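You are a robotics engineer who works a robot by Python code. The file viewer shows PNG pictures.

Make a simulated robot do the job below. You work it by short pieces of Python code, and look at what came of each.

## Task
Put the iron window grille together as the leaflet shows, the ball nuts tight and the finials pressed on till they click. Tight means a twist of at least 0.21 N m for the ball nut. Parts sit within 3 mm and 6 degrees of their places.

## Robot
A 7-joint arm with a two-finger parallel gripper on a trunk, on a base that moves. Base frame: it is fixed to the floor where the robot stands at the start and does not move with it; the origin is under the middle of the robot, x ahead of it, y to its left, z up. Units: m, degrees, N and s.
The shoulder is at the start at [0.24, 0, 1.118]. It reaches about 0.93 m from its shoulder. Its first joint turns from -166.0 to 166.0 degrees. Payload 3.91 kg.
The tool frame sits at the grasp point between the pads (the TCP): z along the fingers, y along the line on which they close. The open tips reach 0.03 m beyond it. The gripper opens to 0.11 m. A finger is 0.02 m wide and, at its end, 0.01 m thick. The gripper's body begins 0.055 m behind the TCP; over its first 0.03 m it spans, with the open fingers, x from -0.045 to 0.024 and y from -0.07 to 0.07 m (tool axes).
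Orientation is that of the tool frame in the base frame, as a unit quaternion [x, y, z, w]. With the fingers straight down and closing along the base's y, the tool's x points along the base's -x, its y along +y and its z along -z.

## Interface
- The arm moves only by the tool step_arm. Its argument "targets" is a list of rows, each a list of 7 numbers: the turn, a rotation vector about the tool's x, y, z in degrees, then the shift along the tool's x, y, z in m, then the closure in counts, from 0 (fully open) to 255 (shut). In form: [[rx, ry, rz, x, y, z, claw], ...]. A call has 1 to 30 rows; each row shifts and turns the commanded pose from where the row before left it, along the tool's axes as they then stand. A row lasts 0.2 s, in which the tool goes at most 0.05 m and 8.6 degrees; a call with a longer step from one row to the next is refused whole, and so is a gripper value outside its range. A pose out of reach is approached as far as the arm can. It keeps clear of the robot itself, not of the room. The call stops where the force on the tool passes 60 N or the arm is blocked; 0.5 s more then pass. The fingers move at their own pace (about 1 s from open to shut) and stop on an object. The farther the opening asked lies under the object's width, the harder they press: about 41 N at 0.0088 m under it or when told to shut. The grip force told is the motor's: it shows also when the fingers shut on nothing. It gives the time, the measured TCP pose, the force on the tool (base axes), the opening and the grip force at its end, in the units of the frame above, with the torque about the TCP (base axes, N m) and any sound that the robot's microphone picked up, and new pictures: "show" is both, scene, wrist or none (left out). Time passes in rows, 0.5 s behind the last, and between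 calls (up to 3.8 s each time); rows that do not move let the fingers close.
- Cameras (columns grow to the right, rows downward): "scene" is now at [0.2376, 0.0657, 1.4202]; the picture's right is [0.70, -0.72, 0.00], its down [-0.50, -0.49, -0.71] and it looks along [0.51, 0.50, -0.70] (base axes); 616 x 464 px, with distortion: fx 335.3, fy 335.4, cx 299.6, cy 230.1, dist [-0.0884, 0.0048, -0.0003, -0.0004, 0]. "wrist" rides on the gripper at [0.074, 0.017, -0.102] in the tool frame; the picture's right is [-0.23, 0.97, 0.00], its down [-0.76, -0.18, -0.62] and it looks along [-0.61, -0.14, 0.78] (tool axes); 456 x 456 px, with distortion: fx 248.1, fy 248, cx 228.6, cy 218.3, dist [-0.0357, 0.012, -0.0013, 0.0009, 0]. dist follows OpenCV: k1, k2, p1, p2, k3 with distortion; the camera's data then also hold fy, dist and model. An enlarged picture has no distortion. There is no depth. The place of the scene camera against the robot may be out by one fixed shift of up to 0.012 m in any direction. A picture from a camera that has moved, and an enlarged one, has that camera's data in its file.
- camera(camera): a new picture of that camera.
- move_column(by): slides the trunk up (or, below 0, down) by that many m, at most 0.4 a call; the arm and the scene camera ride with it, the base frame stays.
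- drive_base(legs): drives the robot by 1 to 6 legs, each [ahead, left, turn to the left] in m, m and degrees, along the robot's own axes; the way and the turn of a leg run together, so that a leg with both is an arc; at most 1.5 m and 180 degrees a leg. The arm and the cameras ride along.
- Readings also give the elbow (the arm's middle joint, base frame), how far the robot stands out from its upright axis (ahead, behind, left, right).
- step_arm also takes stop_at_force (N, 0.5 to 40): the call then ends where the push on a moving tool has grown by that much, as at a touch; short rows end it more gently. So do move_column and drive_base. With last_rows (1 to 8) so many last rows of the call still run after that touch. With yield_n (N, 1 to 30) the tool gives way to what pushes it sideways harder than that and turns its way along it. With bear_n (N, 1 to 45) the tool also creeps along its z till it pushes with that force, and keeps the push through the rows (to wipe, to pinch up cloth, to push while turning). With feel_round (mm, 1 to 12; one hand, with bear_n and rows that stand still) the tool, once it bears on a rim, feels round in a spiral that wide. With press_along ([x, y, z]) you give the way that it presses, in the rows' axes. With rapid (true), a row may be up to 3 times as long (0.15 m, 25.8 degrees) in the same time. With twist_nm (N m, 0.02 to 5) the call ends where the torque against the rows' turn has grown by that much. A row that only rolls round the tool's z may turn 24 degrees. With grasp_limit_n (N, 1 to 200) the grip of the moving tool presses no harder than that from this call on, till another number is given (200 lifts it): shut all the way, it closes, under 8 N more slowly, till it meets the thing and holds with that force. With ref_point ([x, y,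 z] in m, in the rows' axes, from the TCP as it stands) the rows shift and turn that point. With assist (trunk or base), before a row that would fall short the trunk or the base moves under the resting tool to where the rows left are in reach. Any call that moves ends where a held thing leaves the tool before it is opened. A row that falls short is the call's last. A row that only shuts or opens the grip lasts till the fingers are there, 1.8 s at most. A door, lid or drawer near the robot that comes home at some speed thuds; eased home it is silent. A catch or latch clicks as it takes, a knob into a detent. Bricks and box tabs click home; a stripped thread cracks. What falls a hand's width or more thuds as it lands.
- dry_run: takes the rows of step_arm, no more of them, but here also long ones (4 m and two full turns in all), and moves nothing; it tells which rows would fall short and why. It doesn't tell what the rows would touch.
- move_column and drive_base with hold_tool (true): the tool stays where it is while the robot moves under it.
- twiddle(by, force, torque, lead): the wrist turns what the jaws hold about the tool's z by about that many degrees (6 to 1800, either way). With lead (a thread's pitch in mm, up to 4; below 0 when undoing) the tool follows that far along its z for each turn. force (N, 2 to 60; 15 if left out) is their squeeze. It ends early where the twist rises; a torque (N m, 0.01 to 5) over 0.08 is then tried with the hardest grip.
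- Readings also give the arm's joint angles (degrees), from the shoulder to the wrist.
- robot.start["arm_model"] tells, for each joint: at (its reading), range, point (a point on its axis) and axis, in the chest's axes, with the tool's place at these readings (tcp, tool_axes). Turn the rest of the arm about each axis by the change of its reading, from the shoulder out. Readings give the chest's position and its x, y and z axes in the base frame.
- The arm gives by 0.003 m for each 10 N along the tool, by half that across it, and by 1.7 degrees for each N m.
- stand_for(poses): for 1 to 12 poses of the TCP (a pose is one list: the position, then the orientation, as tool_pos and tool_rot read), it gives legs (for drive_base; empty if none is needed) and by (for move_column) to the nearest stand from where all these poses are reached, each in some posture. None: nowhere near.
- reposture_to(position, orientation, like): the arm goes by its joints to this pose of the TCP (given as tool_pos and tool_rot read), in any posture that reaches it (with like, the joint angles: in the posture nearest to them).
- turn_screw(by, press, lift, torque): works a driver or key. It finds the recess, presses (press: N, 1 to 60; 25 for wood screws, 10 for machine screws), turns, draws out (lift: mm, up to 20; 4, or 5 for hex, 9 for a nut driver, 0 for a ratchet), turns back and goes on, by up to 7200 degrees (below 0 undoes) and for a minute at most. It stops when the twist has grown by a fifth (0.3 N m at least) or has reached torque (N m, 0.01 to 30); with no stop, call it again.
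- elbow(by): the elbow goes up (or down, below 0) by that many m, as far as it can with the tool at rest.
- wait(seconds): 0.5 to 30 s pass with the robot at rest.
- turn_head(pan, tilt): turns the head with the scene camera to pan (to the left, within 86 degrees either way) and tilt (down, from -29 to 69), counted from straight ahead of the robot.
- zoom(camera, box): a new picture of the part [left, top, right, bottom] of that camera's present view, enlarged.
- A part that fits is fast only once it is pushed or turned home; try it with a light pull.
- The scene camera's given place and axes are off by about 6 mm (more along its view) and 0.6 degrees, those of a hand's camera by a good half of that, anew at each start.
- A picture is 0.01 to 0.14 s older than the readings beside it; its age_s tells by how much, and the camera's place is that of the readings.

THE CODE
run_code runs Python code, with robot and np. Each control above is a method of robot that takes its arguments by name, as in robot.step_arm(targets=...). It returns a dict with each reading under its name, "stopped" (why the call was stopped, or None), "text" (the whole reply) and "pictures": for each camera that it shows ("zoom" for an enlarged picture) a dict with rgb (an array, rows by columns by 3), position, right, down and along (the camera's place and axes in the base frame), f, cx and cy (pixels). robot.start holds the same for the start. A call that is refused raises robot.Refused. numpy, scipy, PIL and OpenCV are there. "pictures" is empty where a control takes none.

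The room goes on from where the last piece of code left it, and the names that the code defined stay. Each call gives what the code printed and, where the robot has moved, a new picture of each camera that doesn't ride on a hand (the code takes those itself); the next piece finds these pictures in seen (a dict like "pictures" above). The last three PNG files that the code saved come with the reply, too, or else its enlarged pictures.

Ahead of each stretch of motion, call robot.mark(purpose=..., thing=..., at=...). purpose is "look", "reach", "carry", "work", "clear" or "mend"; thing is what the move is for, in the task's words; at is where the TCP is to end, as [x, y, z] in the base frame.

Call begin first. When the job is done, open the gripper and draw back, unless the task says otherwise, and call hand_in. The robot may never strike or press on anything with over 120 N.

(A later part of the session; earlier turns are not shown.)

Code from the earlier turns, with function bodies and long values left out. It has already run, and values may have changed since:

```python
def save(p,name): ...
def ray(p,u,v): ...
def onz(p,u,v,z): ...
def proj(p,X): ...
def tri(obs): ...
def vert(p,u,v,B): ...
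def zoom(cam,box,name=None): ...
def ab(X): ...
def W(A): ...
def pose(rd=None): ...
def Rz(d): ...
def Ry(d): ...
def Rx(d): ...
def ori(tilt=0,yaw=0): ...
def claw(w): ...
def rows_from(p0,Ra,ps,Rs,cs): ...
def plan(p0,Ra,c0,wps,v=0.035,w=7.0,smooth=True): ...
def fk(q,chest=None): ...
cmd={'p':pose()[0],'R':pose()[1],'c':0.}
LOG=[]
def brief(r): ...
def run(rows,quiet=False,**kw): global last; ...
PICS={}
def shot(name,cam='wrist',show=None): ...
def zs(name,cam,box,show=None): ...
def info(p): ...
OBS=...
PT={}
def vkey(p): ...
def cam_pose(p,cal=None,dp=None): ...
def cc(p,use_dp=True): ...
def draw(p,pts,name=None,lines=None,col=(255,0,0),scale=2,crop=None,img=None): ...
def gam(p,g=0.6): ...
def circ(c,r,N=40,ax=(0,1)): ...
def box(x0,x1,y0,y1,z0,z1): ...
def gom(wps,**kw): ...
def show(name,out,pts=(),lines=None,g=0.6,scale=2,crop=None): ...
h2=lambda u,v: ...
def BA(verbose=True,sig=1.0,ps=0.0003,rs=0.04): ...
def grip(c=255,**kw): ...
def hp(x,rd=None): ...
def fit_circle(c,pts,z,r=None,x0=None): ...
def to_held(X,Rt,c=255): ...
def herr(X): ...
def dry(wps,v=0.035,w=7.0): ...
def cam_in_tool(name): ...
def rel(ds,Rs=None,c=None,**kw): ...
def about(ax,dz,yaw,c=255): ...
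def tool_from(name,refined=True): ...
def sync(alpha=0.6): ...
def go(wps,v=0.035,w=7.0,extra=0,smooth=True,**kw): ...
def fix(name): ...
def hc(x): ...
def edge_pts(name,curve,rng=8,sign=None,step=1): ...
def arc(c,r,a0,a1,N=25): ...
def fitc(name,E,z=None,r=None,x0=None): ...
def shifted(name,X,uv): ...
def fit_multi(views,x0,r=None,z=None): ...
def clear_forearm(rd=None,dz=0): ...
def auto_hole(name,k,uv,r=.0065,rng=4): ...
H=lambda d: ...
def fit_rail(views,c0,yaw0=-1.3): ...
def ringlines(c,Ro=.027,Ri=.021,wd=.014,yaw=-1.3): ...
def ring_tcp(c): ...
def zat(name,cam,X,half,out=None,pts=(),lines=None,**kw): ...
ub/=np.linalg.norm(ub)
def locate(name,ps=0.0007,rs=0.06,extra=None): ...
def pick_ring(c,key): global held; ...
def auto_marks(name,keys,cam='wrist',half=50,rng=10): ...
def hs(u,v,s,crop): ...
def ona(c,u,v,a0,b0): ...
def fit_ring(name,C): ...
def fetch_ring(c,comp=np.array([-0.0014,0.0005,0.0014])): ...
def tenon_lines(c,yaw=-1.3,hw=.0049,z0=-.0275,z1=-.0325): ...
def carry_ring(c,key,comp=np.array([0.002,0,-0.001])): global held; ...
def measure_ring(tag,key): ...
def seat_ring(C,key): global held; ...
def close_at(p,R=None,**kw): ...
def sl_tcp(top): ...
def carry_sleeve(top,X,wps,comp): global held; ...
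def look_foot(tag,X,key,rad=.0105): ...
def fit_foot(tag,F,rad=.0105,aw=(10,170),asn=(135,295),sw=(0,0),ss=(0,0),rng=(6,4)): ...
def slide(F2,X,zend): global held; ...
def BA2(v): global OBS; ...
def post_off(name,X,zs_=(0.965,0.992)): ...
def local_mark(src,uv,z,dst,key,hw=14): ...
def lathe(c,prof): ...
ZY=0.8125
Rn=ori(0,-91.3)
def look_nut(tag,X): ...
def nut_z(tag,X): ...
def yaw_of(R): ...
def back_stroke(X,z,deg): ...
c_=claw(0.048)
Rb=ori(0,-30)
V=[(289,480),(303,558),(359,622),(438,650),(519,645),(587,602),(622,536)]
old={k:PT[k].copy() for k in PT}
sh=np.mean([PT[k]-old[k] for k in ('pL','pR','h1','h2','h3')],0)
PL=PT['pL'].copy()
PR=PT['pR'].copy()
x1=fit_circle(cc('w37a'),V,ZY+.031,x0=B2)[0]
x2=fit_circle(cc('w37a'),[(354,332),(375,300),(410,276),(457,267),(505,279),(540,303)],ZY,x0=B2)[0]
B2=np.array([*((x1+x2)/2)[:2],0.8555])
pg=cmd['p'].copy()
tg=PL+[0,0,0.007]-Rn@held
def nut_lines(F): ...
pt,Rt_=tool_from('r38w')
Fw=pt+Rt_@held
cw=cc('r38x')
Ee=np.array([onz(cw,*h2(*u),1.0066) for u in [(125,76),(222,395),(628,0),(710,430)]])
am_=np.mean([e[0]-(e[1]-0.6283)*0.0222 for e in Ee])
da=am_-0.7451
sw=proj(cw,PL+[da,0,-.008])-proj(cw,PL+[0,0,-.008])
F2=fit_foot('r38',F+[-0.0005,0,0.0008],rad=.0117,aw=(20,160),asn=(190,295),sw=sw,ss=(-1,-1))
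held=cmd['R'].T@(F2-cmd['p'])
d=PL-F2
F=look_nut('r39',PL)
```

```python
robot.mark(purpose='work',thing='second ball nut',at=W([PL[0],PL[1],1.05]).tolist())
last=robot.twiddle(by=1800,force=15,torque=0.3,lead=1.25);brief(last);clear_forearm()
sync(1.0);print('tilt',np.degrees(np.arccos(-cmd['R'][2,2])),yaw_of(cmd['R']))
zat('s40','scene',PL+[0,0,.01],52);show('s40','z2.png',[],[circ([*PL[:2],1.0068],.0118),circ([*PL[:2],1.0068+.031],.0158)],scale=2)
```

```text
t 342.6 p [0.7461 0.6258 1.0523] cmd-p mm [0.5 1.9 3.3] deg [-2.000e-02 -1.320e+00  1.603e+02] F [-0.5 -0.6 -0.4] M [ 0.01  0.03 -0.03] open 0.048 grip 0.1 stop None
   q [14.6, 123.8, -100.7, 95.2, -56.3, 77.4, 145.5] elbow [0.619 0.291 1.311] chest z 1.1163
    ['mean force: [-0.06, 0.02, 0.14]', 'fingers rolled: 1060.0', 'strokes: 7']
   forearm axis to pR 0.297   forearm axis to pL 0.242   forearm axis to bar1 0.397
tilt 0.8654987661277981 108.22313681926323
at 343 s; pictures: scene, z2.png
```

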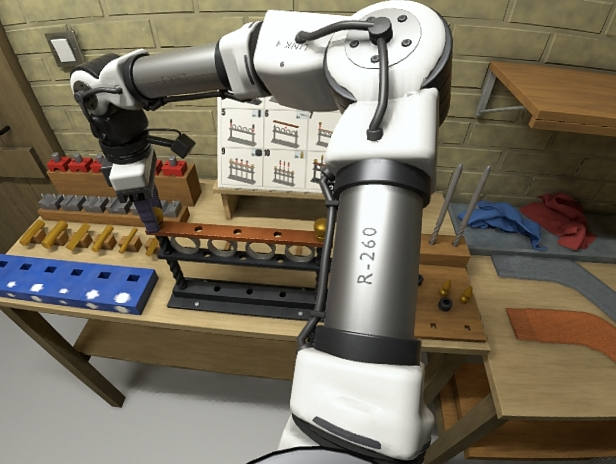

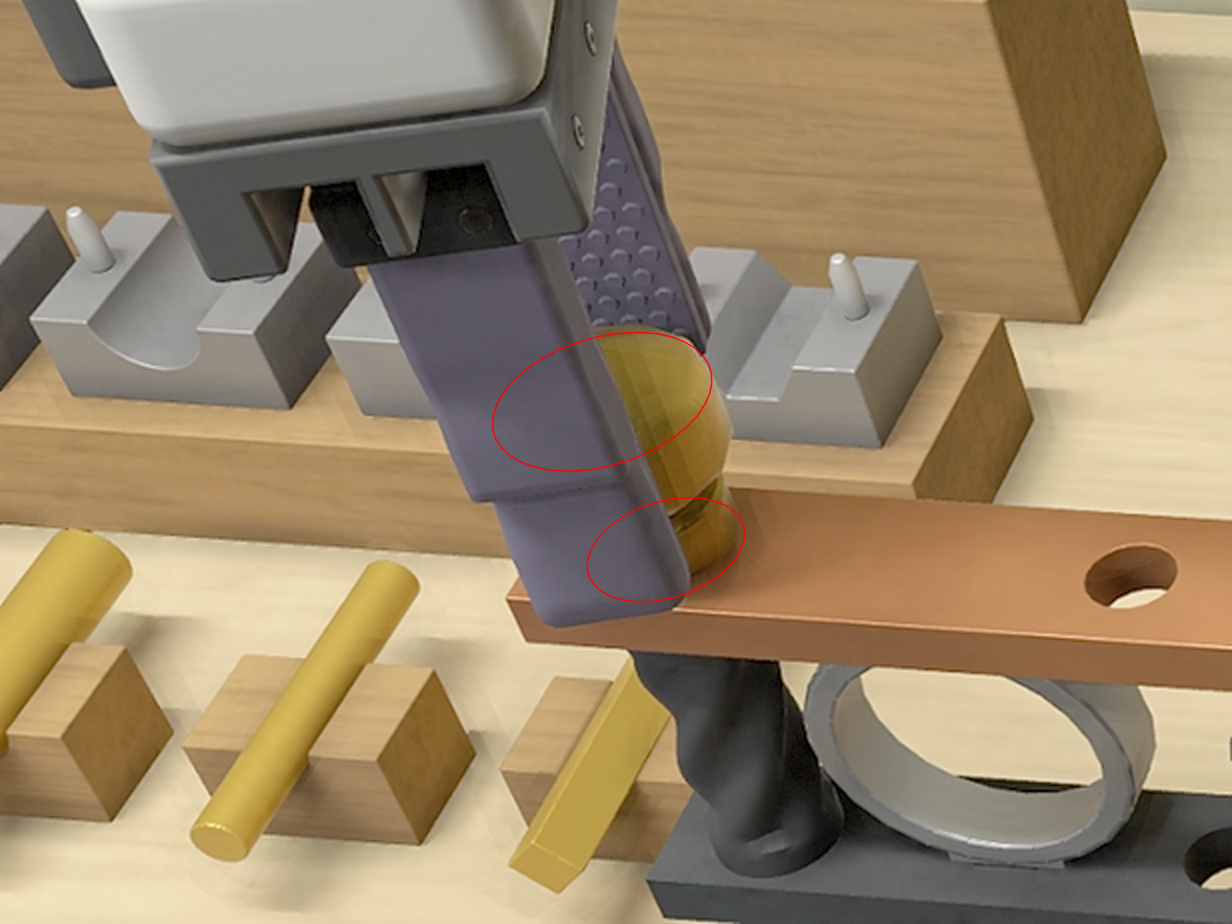

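```python
back_stroke(PL,1.0520,170)
last=robot.twiddle(by=900,force=15,torque=0.3,lead=1.25);brief(last);clear_forearm()
sync(1.0);print('tilt',np.degrees(np.arccos(-cmd['R'][2,2])),yaw_of(cmd['R']))
zat('s40','scene',PL+[0,0,.01],52);show('s40','z2.png',[],[circ([*PL[:2],1.0068],.0118),circ([*PL[:2],1.0068+.031],.0158)],scale=2)
```

```text
t 344.9 p [0.7454 0.6265 1.0529] cmd-p mm [-0.1  1.  -0.9] deg [ 0.18  0.15 -0.43] F [-0.7  0.3  0.1] M [ 0.01 -0.    0.01] open 0.048 grip 0.1 stop None
   q [14.1, 100.8, -79.2, 94.9, -78.3, 99.7, -15.8] elbow [0.665 0.28  1.191] chest z 1.1161
    ["joints allow a turn about the tool's z of: [190.0, -150.0]"]
t 383.8 p [0.7438 0.6287 1.0513] cmd-p mm [ 1.5 -1.2  0.7] deg [ 0.36  0.14 74.28] F [ 0.  -0.9  0. ] M [ 0.01 -0.01  0.03] open 0.0486 grip 0.1 stop the twist at the wrist rose to the torque asked for
   q [15.0, 110.1, -87.8, 94.6, -69.8, 90.8, 56.0] elbow [0.645 0.282 1.241] chest z 1.1161
    ['mean force: [0.22, -0.02, -0.09]', 'fingers rolled: 431.0', 'strokes: 5', 'stopped: the twist at the wrist rose to the torque asked for']
   forearm axis to pR 0.24   forearm axis to pL 0.242   forearm axis to bar1 0.329
tilt 0.384076141762388 -156.00563117453254
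at 384 s; pictures: scene, z2.png
```

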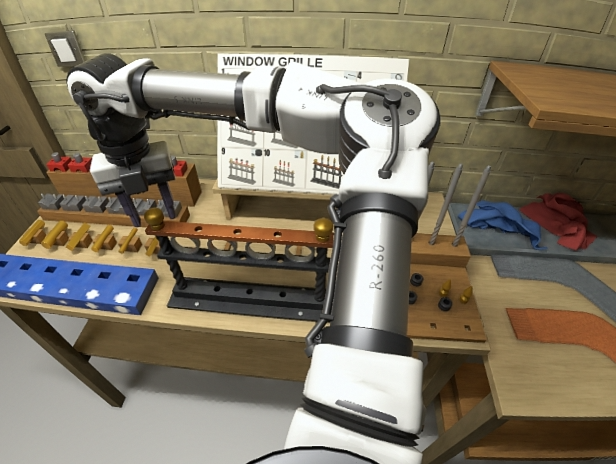

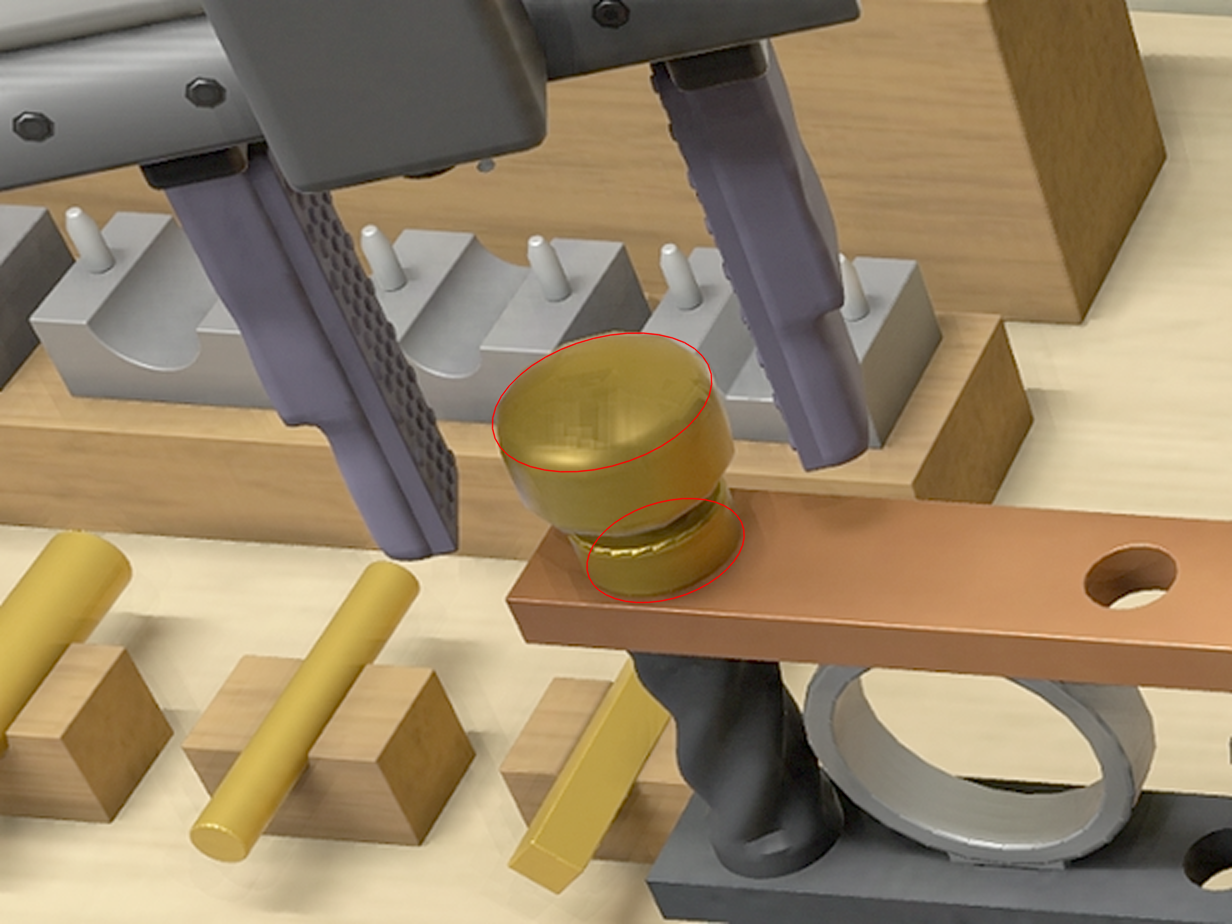

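```python
BT=[];BH=[]
for i,(a_,b_,c_2,d_) in enumerate([((241,42),(521,773),(455,420),(134,380)),((368,48),(345,806),(318,476),(236,386)),((497,55),(176,838),(203,523),(339,393))]):
    X,e=tri([(cc('t2'),*a_),(cc('w5b'),*h2(*b_))]);Y,e2=tri([(cc('w8b'),*h2(*c_2)),(cc('t2'),*d_),(cc('w5b'),*h2(*[(453,63),(291,108),(135,151)][i]))]);BT.append(X);BH.append(Y);print(X.round(4),e,Y.round(4),e2)
c=cc('w5b')
print([vert(c,*h2(*u),BT[0]).round(4) for u in [(517,737),(493,739),(541,737),(504,750),(535,748),(475,250)]])
for k,s in (('D2',.07),('D3',0),('D4',-.07)): PT['B'+k]=np.array([*((PL+PR)/2+ub*(s+.0007))[:2],1.0068])
zat('s41','scene',[0.742,0.48,0.93],100);auto_marks('s41',['h1','h2','h3'],'scene',52,rng=4);locate('s41')
for k in ('BD2','BD3','BD4'):
    zat('s41'+k,'scene',PT[k],52);c=cc('s41'+k)
    X=PT[k]
    for rg in (4,2): E=edge_pts('s41'+k,arc(X,.007,0,350,36),rng=rg);x,e=fitc('s41'+k,E,z=1.0068,x0=X);X=np.array([x[0],x[1],1.0068])
    print(k,x,e,((X-PT[k])*1000).round(1));PT[k]=X
print([PT[k].round(4) for k in ('Br2','Br3','Br4','h1','h2','h3')])
show('s41','z1.png',[PT[k] for k in ('BD2','BD3','BD4','Br2','Br3','Br4','h1','h2','h3')])
```

```text
[0.8947 0.1343 1.0645] [0.0004, 0.0004] [0.8937 0.1352 0.8504] [0.0002, 0.0001, 0.0002]
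[0.8936 0.0801 1.0644] [0.0005, 0.0005] [0.8937 0.0803 0.8495] [0.0002, 0.0003, 0.0004]
[0.8922 0.0259 1.0642] [0.0003, 0.0003] [0.8923 0.026  0.8495] [0.0002, 0.0002, 0.0003]
[array([0.8945, 0.1339, 1.0541]), array([0.8909, 0.1294, 1.0543]), array([0.8979, 0.1386, 1.0546]), array([0.8924, 0.1312, 1.0575]), array([0.8969, 0.1372, 1.0576]), array([0.8953, 0.135 , 0.909 ])]
   s41_h1 h1 r 0.00709 res 0.052 du [-0.4 -0. ]
   s41_h2 h2 r 0.00712 res 0.056 du [-0.2 -0.3]
   s41_h3 h3 r 0.00712 res 0.039 du [ 0.2 -0.2]
   locate s41 [-0.   0.   0.1] [-0.  0.  0.] max res 0.3
BD2 [0.74425 0.55277 0.00699] 0.041 [0.7 0.6 0. ]
BD3 [0.74257 0.48264 0.00702] 0.057 [0.5 0.5 0. ]
BD4 [0.74075 0.41262 0.007  ] 0.054 [0.2 0.5 0. ]
[array([0.7447, 0.5516, 0.9408]), array([0.7429, 0.4814, 0.9408]), array([0.7412, 0.4114, 0.9408]), array([0.7431, 0.5518, 0.8314]), array([0.7415, 0.4818, 0.8313]), array([0.7398, 0.4118, 0.8313])]
at 384 s; pictures: z1.png
```

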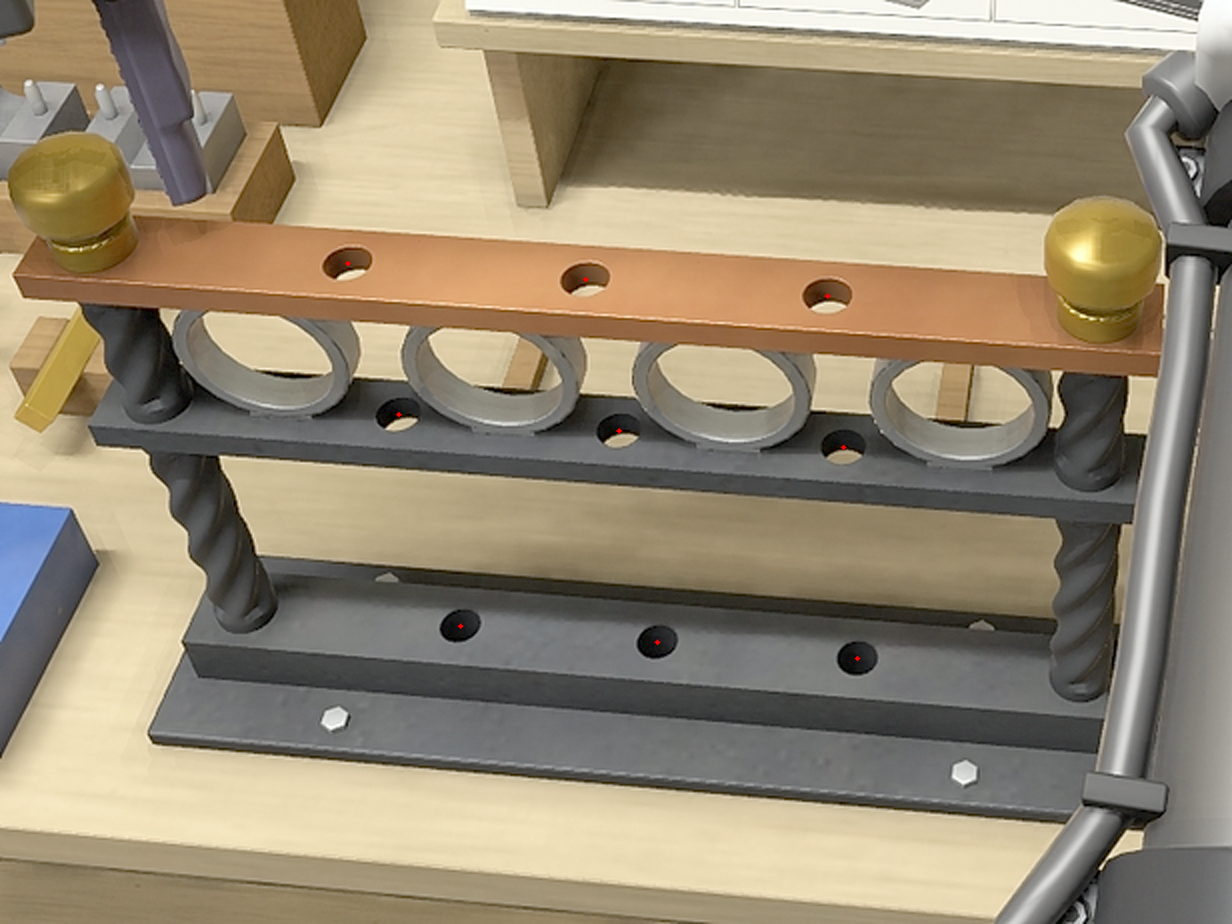

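```python
robot.mark(purpose='clear',thing='second ball nut',at=W(cmd['p']+[0,0,0.045]).tolist())
last=robot.move_column(by=0.045);cmd['p']=cmd['p']+[0,0,0.045];brief(last);sync(1.0)
cmd['c']=claw(0.0486);c_=claw(0.030);ZG=1.047
g=np.array([*BT[0][:2],ZG])
robot.mark(purpose='reach',thing='bar',at=W(g).tolist())
wp=[([0.77,0.52,1.125],ori(0,-135),claw(0.042)),([0.85,0.26,1.135],ori(0,-100),c_),(g+[0,0,0.06],Rn,c_)]
dry(wp)
r=go(wp,v=0.04);sync(1.0);clear_forearm()
shot('w42',show='w.png')
zat('w42a','wrist',BT[0],60,'z1.png',BT,[circ(BT[0]-[0,0,.0105],.006),circ(BH[0],.007)])
```

```text
t 385.0 p [0.745  0.6276 1.0971] cmd-p mm [ 0.1  1.  -0.6] deg [-0.01  0.03  0.05] F [-0.1  0.1 -0.3] M [0.03 0.01 0.04] open 0.0486 grip 0.0 stop None
   q [15.0, 110.2, -87.8, 94.5, -69.6, 90.9, 56.0] elbow [0.654 0.281 1.286] chest z 1.1599
15 every row is in reach
t 388.5 p [0.8941 0.1323 1.108 ] cmd-p mm [ 0.6  2.  -1. ] deg [ 0.29 -0.21  0.19] F [ 0.1 -1.   0.8] M [-0.02  0.04  0.01] open 0.0294 grip 0.0 stop None
   q [54.9, 101.5, -82.5, 70.1, -81.8, 101.1, -71.8] elbow [0.546 0.065 1.238] chest z 1.1646
    ["joints allow a turn about the tool's z of: [250.0, -100.0]"]
   forearm axis to pR 0.353   forearm axis to pL 0.586   forearm axis to bar1 0.238
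at 389 s; pictures: scene, w.png, z1.png
```

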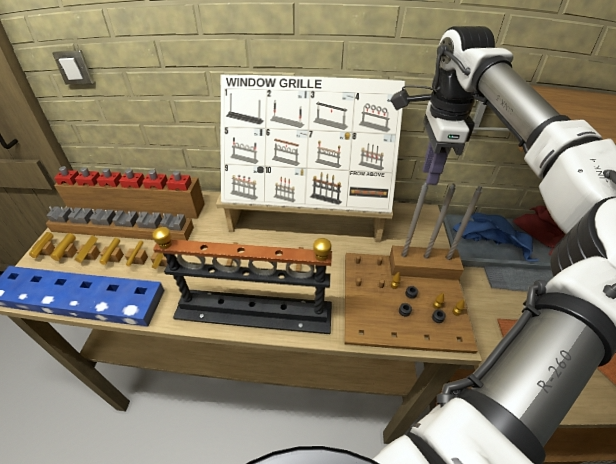

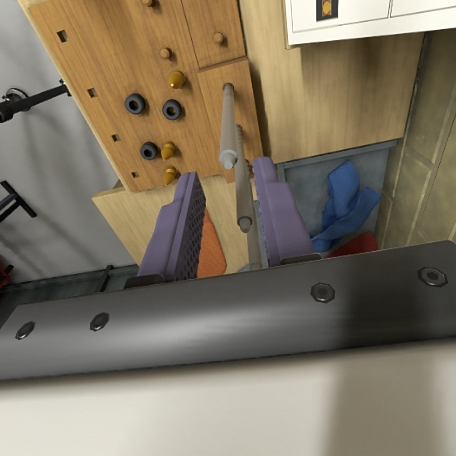

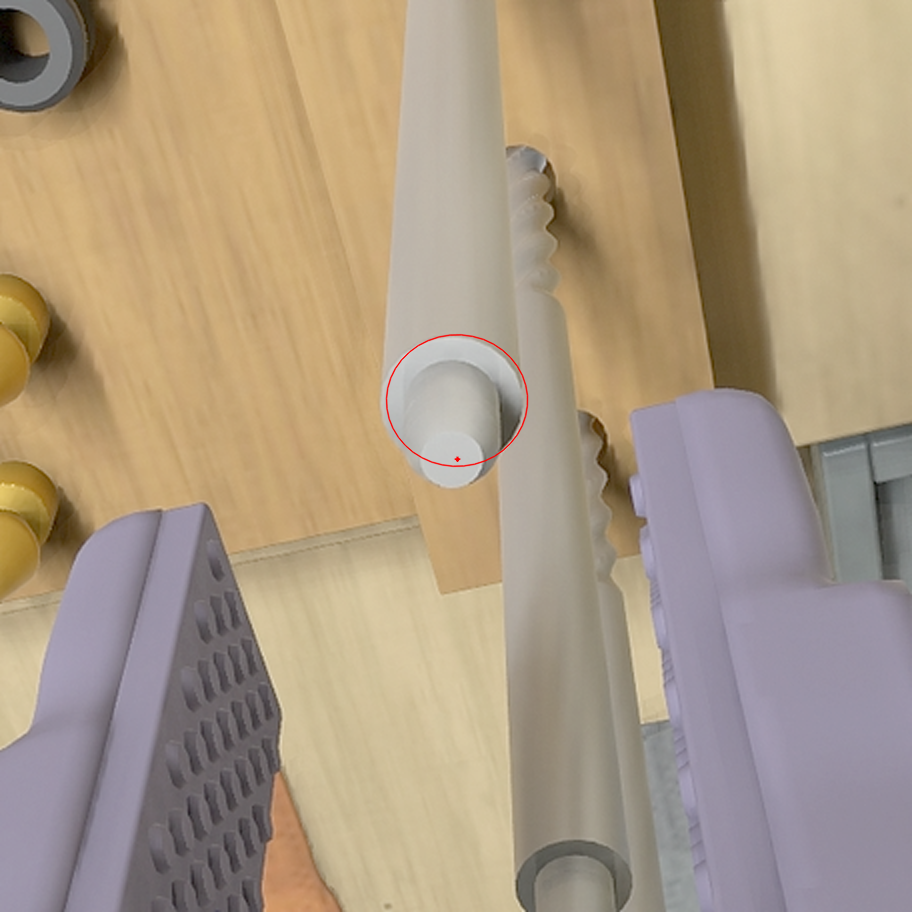

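```python
LB=0.252
def take_bar(top,X,comp=np.zeros(3)):
    global held
    g=np.array([*top[:2],ZG])
    r=go([(g+[0,0,0.02],Rn,cmd['c']),(g,Rn,cmd['c'])],v=0.022);r=grip(255);sync(0.4)
    pg=cmd['p'].copy();held=cmd['R'].T@(np.array([top[0],top[1],top[2]-LB])-pg);held[1]=0;print(held)
    tg=X+[0,0,0.008]-Rn@held+comp
    robot.mark(purpose='carry',thing='bar',at=W([X[0],X[1],ZG]).tolist())
    r=go([(pg+[0,0,0.03],Rn,255),(pg+[0,0,0.062],Rn,255),([0.845,0.5*(pg[1]+0.34),1.185],Rn,255),([0.805,max(tg[1]-0.07,0.35),1.25],Rn,255),(tg+[0.012,-0.008,0.008],Rn,255),(tg,Rn,255)],v=0.035,extra=2);sync(1.0)
def look_bar(tag,X,keys):
    F=hc(held);L=[circ(F,.006),circ(F+[0,0,.01],.006),circ(X,.007)]
    zat(tag+'w','wrist',F,38)
    auto_marks(tag,keys,rng=7,half=38)
    if any(vkey(PICS[i])==vkey(PICS[tag+'w']) for i in OBS): locate(tag+'w');fix(tag+'w')
    F=hc(held);L=[circ(F,.006),circ(X,.007)]
    show(tag+'w','z1.png',[X,F],L)
    zat(tag+'s','scene',X,52);auto_marks(tag+'s',['h1','h2','h3'],'scene',52,rng=4);locate(tag+'s')
    u=proj(cc(tag+'s'),X).astype(int);crop=(u[0]-80,u[1]-110,u[0]+80,u[1]+50)
    show(tag+'s','z2.png',[X,F],L,scale=5,crop=crop);print('F',F.round(4),'X',X.round(4),crop);return F
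take_bar(BT[0]+[-0.0004,0,0],PT['BD2'])
shot('w43',show='w.png')
F=look_bar('r43',PT['BD2'],['BD3','BD4'])
```

```text
t 389.7 p [0.8948 0.1354 1.0469] cmd-p mm [-0.5 -1.1  0.1] deg [-0.29  0.21 -0.13] F [-0.1  0.4  0.8] M [ 0.01 -0.    0.  ] open 0.0294 grip 0.2 stop None
   q [56.1, 96.7, -85.4, 73.8, -84.6, 96.0, -70.8] elbow [0.543 0.056 1.209] chest z 1.1646
    ["joints allow a turn about the tool's z of: [240.0, -100.0]"]
t 390.4 p [0.8947 0.1353 1.0469] cmd-p mm [-0.4 -1.   0.1] deg [-0.23  0.12 -0.13] F [-0.6 -0.3  0.8] M [-0.01  0.07 -0.04] open 0.0114 grip 40.6 stop None
   q [56.1, 96.7, -85.4, 73.7, -84.5, 96.1, -70.8] elbow [0.543 0.056 1.209] chest z 1.1646
    ['mean force: [-0.2, -0.08, -0.04]', "joints allow a turn about the tool's z of: [240.0, -100.0]"]
[-0.00082005  0.          0.23462049]
t 394.2 p [0.7446 0.5537 1.2488] cmd-p mm [-0.4 -0.1  0.6] deg [-0.32  0.05 -0.23] F [-0.8  0.2 -2.3] M [-0.01 -0.01 -0.01] open 0.0114 grip 41.5 stop None
   q [24.4, 118.3, -72.9, 88.8, -60.9, 105.4, -16.1] elbow [0.613 0.232 1.34 ] chest z 1.1616
    ['mean force: [0.18, 0.1, -0.53]', "joints allow a turn about the tool's z of: [190.0, -160.0]"]
   r43_BD3 BD3 r 0.00658 res 0.232 du [3.2 4.1]
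   r43_BD4 BD4 r 0.00713 res 0.282 du [ 3.6 -1.7]
   locate r43w [-0.7 -0.2 -1.2] [-0.01 -0.04  0.02] max res 3.1
   fix mm [-0.4  0.7  1.3] vs reading [-0.3  0.3  1.9] [-0.11  0.04  0.03]
   r43s_h1 h1 r 0.0071 res 0.069 du [0.1 0.1]
   r43s_h2 h2 r 0.0071 res 0.038 du [ 0.3 -0. ]
   r43s_h3 h3 r 0.00712 res 0.032 du [0.3 0.1]
   locate r43s [-0. -0.  0.] [ 0. -0.  0.] max res 0.2
F [0.7444 0.5536 1.016 ] X [0.7442 0.5528 1.0068] (np.int64(232), np.int64(119), np.int64(392), np.int64(279))
at 394 s; pictures: scene, w.png, z1.png, z2.png
```

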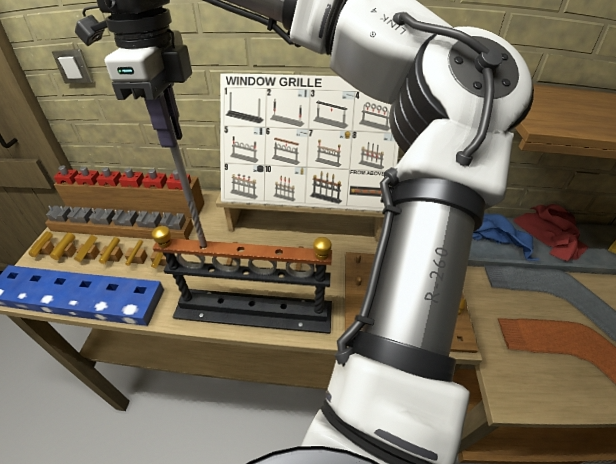

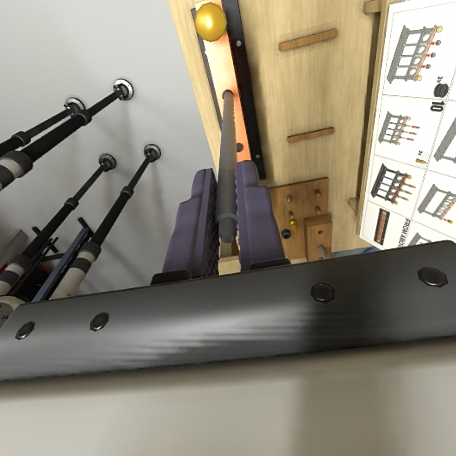

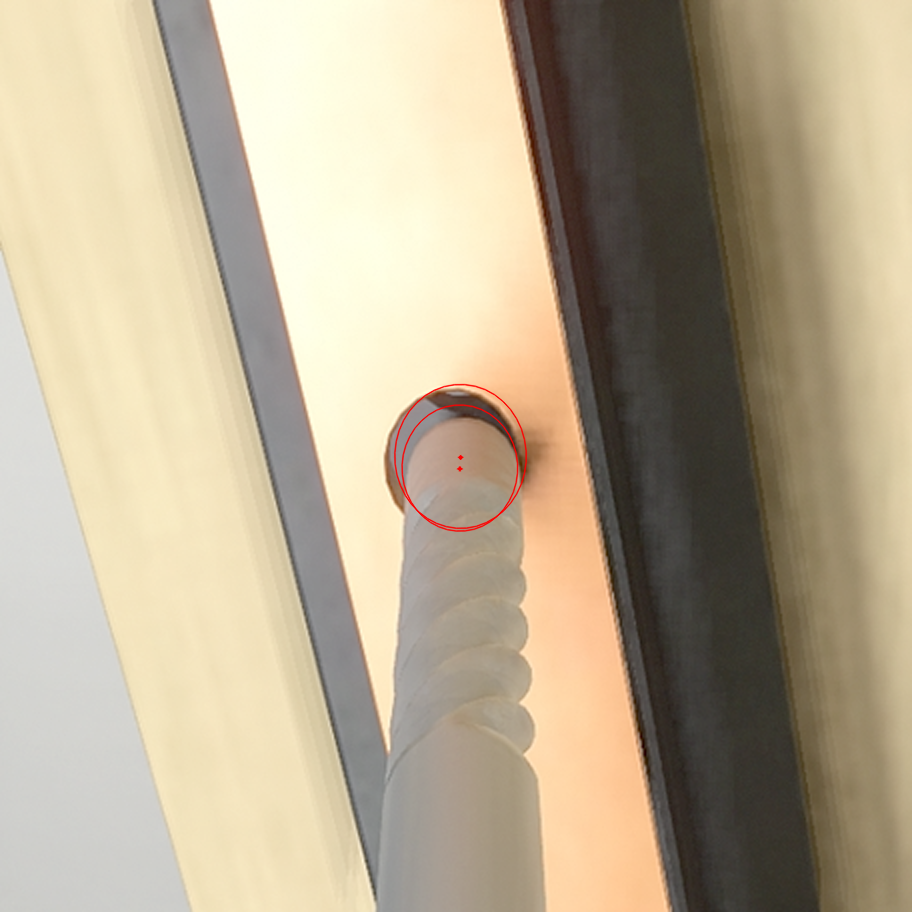

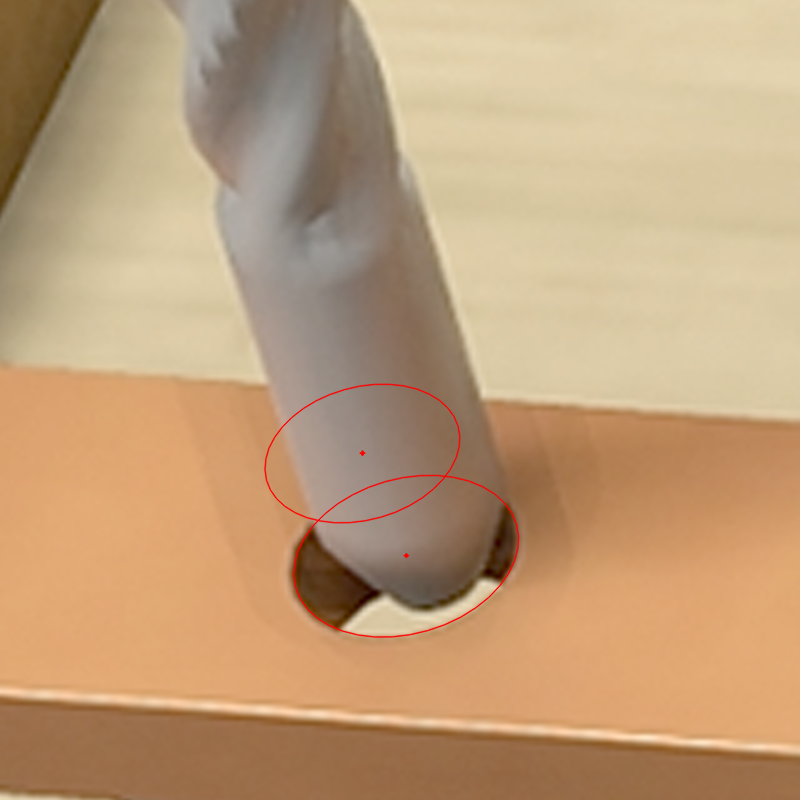

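```python
LB=0.260
def feed_bar(d,rot=(0,0)):
    p=cmd['p'].copy();Rq=Rx(rot[0])@Ry(rot[1])@cmd['R'];d=np.array([d[0],d[1],0.])
    r=go([(p+d+[0,0,-0.004],Rq,255),(np.r_[(p+d)[:2],1.044],Rq,255)],v=0.0075,stop_at_force=8)
    return r
r=feed_bar([-0.0003,-0.0001],(0,0.28))
zat('s44','scene',[0.742,0.5,0.93],100);show('s44','z1.png',[])
```

```text
t 403.0 p [0.7443 0.5535 1.0551] cmd-p mm [-0.2  0.4 -0.2] deg [-0.06  0.3   0.09] F [ 0.6 -0.9  0.4] M [-0.   -0.2  -0.01] open 0.0114 grip 41.3 stop stopped in row 28: the force on the tool changed by as much as was asked; the commanded pose now lies on the row's line, as far along as the tool got
   q [27.0, 105.1, -86.8, 105.6, -74.6, 88.9, -10.1] elbow [0.641 0.207 1.258] chest z 1.1616
    ["joints allow a turn about the tool's z of: [190.0, -160.0]", "stopped in row 28: the force on the tool changed by as much as was asked; the commanded pose now lies on the row's line, as far along as the tool got"]
at 403 s; pictures: scene, z1.png
```

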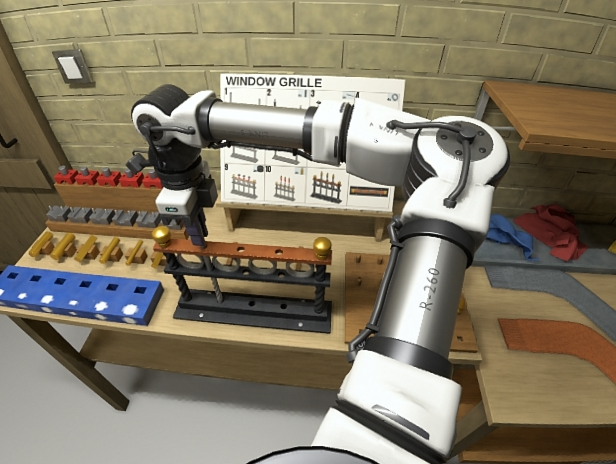

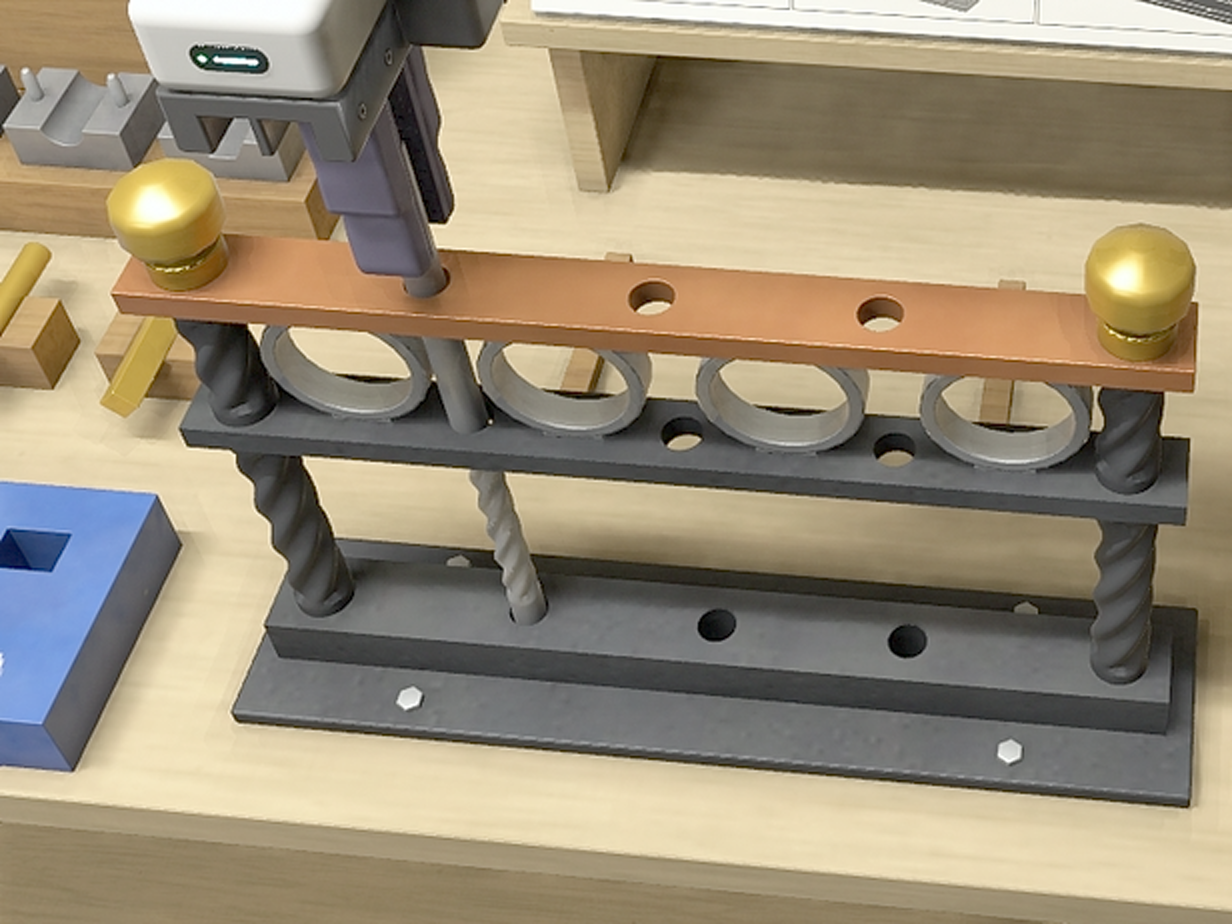

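```python
def to_bar(i):
    robot.mark(purpose='clear',thing='bar',at=W(cmd['p']+[0,0,0.06]).tolist())
    c_=claw(0.030);r=grip(c_);p=cmd['p'].copy();g=np.array([*BT[i][:2],ZG])
    robot.mark(purpose='reach',thing='bar',at=W(g).tolist())
    r=go([(p+[0,0,0.045],Rn,c_),(p+[0.025,-0.05,0.075],Rn,c_),([0.85,g[1]+0.13,1.135],Rn,c_),(g+[0,0,0.06],Rn,c_)],v=0.04);sync(1.0)
    zat('wb%d'%i,'wrist',BT[i],60,'z1.png',BT,[circ(BT[i]-[0,0,.0105],.006),circ(BH[i],.007)])
to_bar(1)
TOP={2:np.array([*PT['BD2'][:2],1.0725]),3:np.array([*PT['BD3'][:2],1.0725]),4:np.array([*PT['BD4'][:2],1.0725])}
zat('s45','scene',TOP[2]-[0,0,.03],52,'z2.png',[TOP[2]],[circ(TOP[2]-[0,0,.0105],.006)])
```

```text
t 403.7 p [0.7415 0.5539 1.0546] cmd-p mm [2.5 0.1 0.3] deg [-0.06  0.3   0.02] F [ 0.5 -0.9 -0.9] M [-0.04  0.02  0.  ] open 0.0303 grip 0.1 stop None
   q [27.1, 105.1, -86.8, 105.9, -74.6, 88.9, -10.0] elbow [0.644 0.206 1.257] chest z 1.1617
    ['mean force: [0.98, 0.23, -0.11]', "joints allow a turn about the tool's z of: [190.0, -160.0]"]
t 407.2 p [0.8904 0.0804 1.1037] cmd-p mm [ 3.2 -0.3  3.3] deg [-0.19 -0.13  0.19] F [-0.  -1.  -0.3] M [0.03 0.   0.03] open 0.0303 grip 0.1 stop None
   q [57.1, 101.4, -83.3, 64.9, -82.1, 100.9, -79.2] elbow [0.536 0.058 1.235] chest z 1.1617
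    ["joints allow a turn about the tool's z of: [250.0, -90.0]"]
at 407 s; pictures: scene, z1.png, z2.png
```

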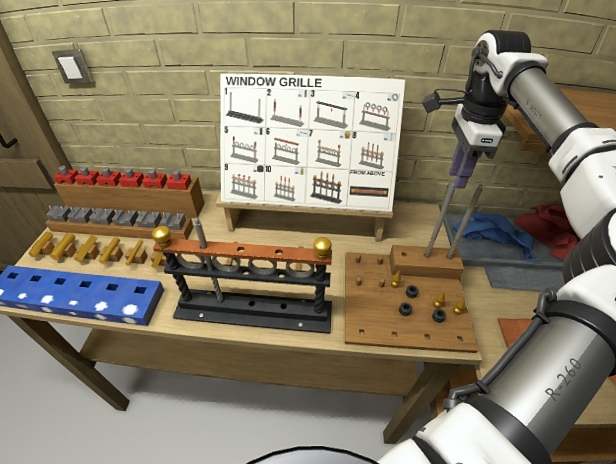

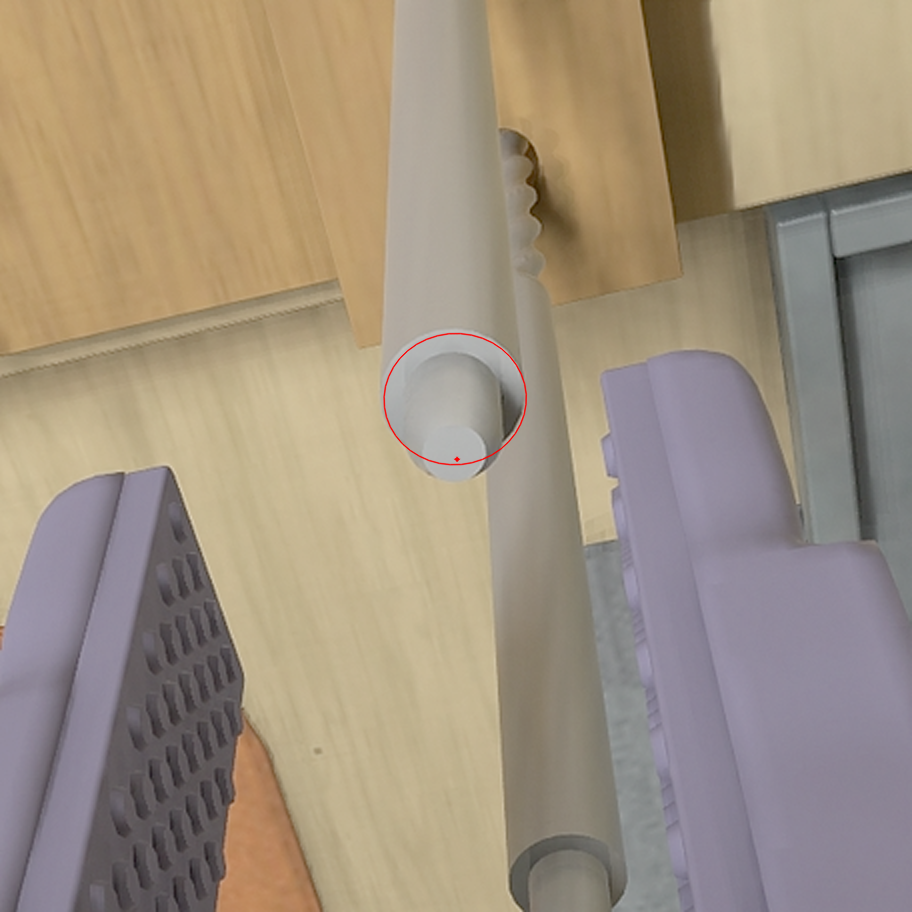

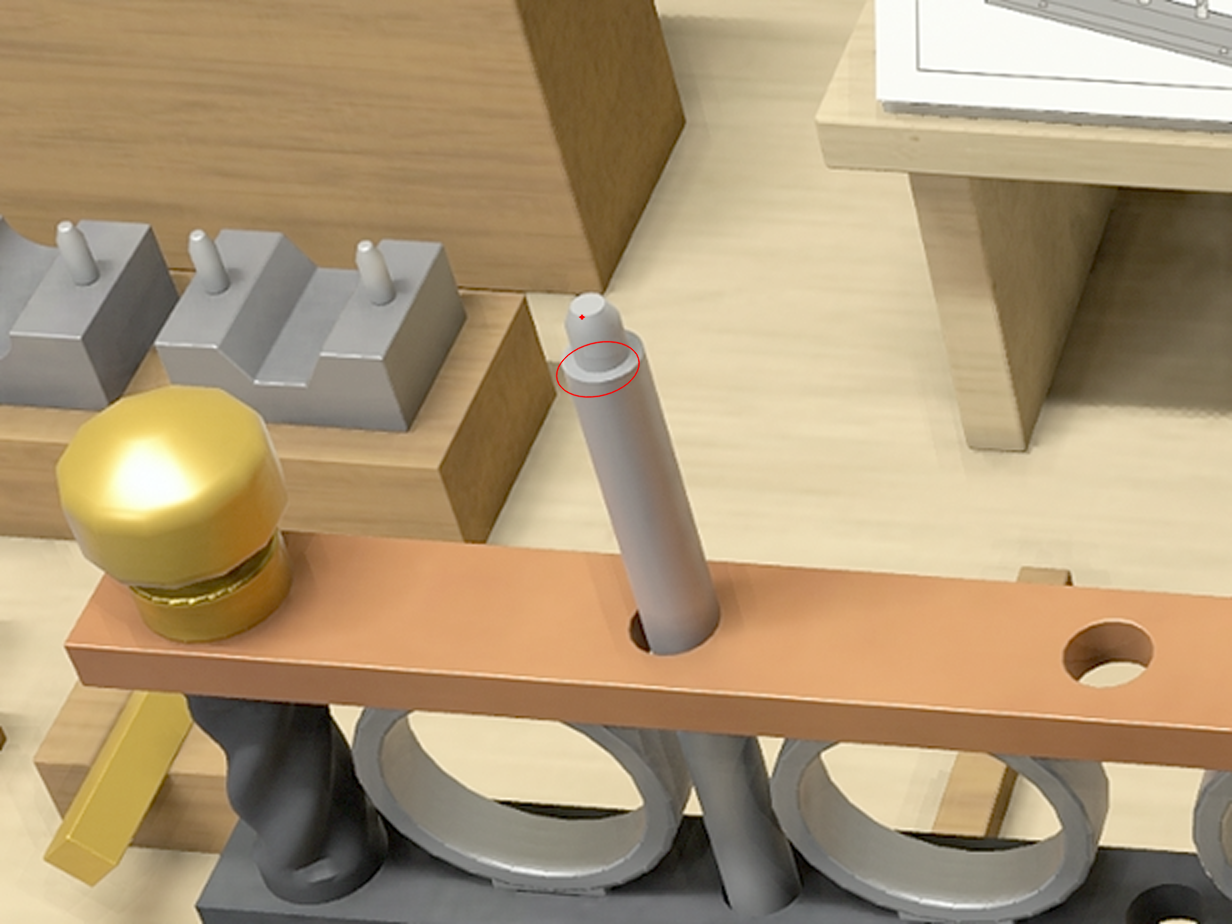

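```python
take_bar(BT[1]+[-0.0002,0.0005,0],PT['BD3'],comp=np.array([0,0,-0.002]))
F=look_bar('r46',PT['BD3'],[])
```

```text
t 408.2 p [0.8929 0.0795 1.0475] cmd-p mm [ 0.5  1.1 -0.5] deg [-0.03 -0.16  0.28] F [-0.4 -0.2  0.4] M [-0.05  0.01  0.  ] open 0.0303 grip 0.0 stop None
   q [57.9, 97.3, -86.0, 67.6, -84.7, 96.5, -78.2] elbow [0.532 0.051 1.208] chest z 1.1617
    ["joints allow a turn about the tool's z of: [250.0, -90.0]"]
t 408.9 p [0.8938 0.0799 1.0485] cmd-p mm [-0.4  0.7 -1.5] deg [-0.03 -0.16  0.28] F [-0.8  1.  -0.6] M [0.02 0.   0.  ] open 0.0115 grip 40.7 stop None
   q [57.7, 97.3, -86.1, 67.4, -84.7, 96.5, -78.3] elbow [0.533 0.048 1.21 ] chest z 1.1617
    ['mean force: [0.02, -0.16, -0.33]', "joints allow a turn about the tool's z of: [250.0, -90.0]"]
[0.0004588 0.        0.2432695]
t 411.7 p [0.8193 0.3417 1.2315] cmd-p mm [ 2.8  1.  -0.5] deg [-0.2   0.28 -0.29] F [0.8 1.2 1. ] M [-0.    0.02  0.03] open 0.0 grip 29.0 stop stopped in row 12: the held thing left the tool; the commanded pose is now the measured one
   q [47.3, 114.4, -73.3, 86.2, -65.8, 106.5, -42.8] elbow [0.558 0.12  1.321] chest z 1.1617
    ["joints allow a turn about the tool's z of: [220.0, -130.0]", 'heard: thud', 'stopped in row 12: the held thing left the tool; the commanded pose is now the measured one']
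   r46s_h1 h1 r 0.00721 res 0.11 du [0.5 0. ]
   r46s_h2 h2 r 0.00709 res 0.043 du [0.9 0. ]
   r46s_h3 h3 r 0.00712 res 0.039 du [0.7 0.2]
   locate r46s [-0.1 -0.   0. ] [ 0.   -0.01 -0.  ] max res 0.2
F [0.8211 0.3438 0.9886] X [0.7426 0.4826 1.0068] (np.int64(231), np.int64(120), np.int64(391), np.int64(280))
at 412 s; pictures: scene, z1.png, z2.png
```

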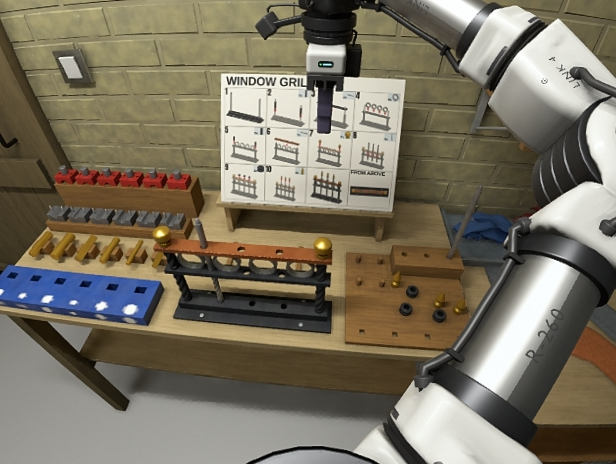

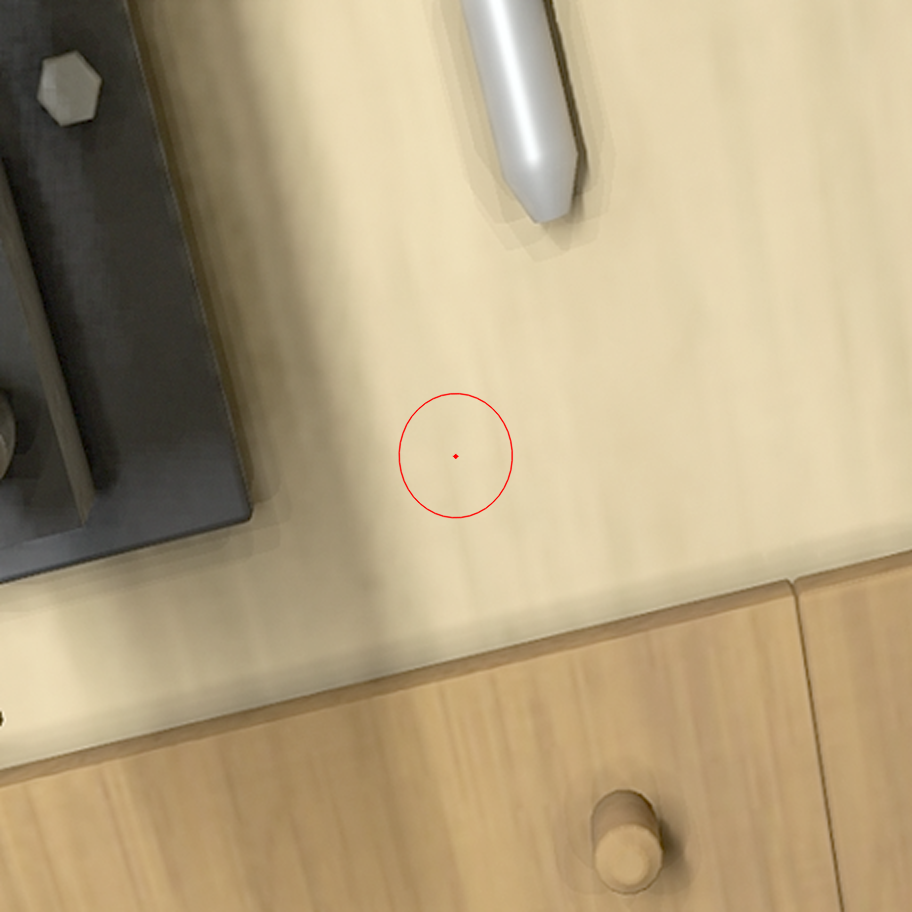

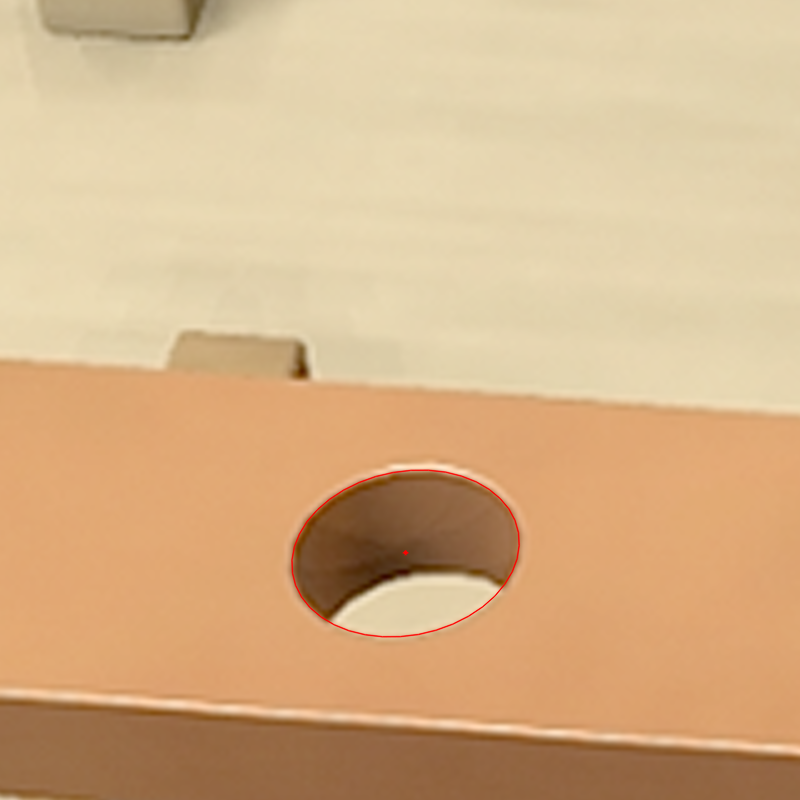

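```python
shot('w47',show='w.png')
zs('s47','scene',[150,200,500,360]);show('s47','z1.png',[],g=0.7)
zs('w47a','wrist',[100,0,360,200]);show('w47a','z2.png',[PT[k] for k in ('col1','col2','col3','fin1','fin2','fin3')],g=0.8)
print(LOG[-1]['text'])
```

```text
t: 411.7
tool_pos: [0.6736, 0.5782, 1.2315]
tool_rot: [0.595, 0.804, 0.003, 0.0]
ft_force: [0.4, 1.4, 1.0]
moment: [-0.01, 0.02, 0.03]
opening: 0.0
finger_force: 29.0
joint angles: [47.3, 114.4, -73.3, 86.2, -65.8, 106.5, -42.8]
elbow: [0.4934, 0.286, 1.3212]
joints allow a turn about the tool's z of: [220.0, -130.0]
trunk travel left (down, up): [-0.677, 0.006]
robot x, y, heading: [-0.0295, 0.3413, 18.3]
stands out: [0.801, 0.34, 0.34, 0.34]
chest position: [0.1018, 0.3833, 1.1617]
chest axes: [[0.9514, 0.3079, -0.0001], [-0.3079, 0.9514, 0.0002], [0.0001, -0.0002, 1.0]]
head pan, tilt: [5.1, 45.0]
heard: thud
stopped in row 12: the held thing left the tool; the commanded pose is now the measured one
at 412 s; pictures: w.png, z1.png, z2.png
```

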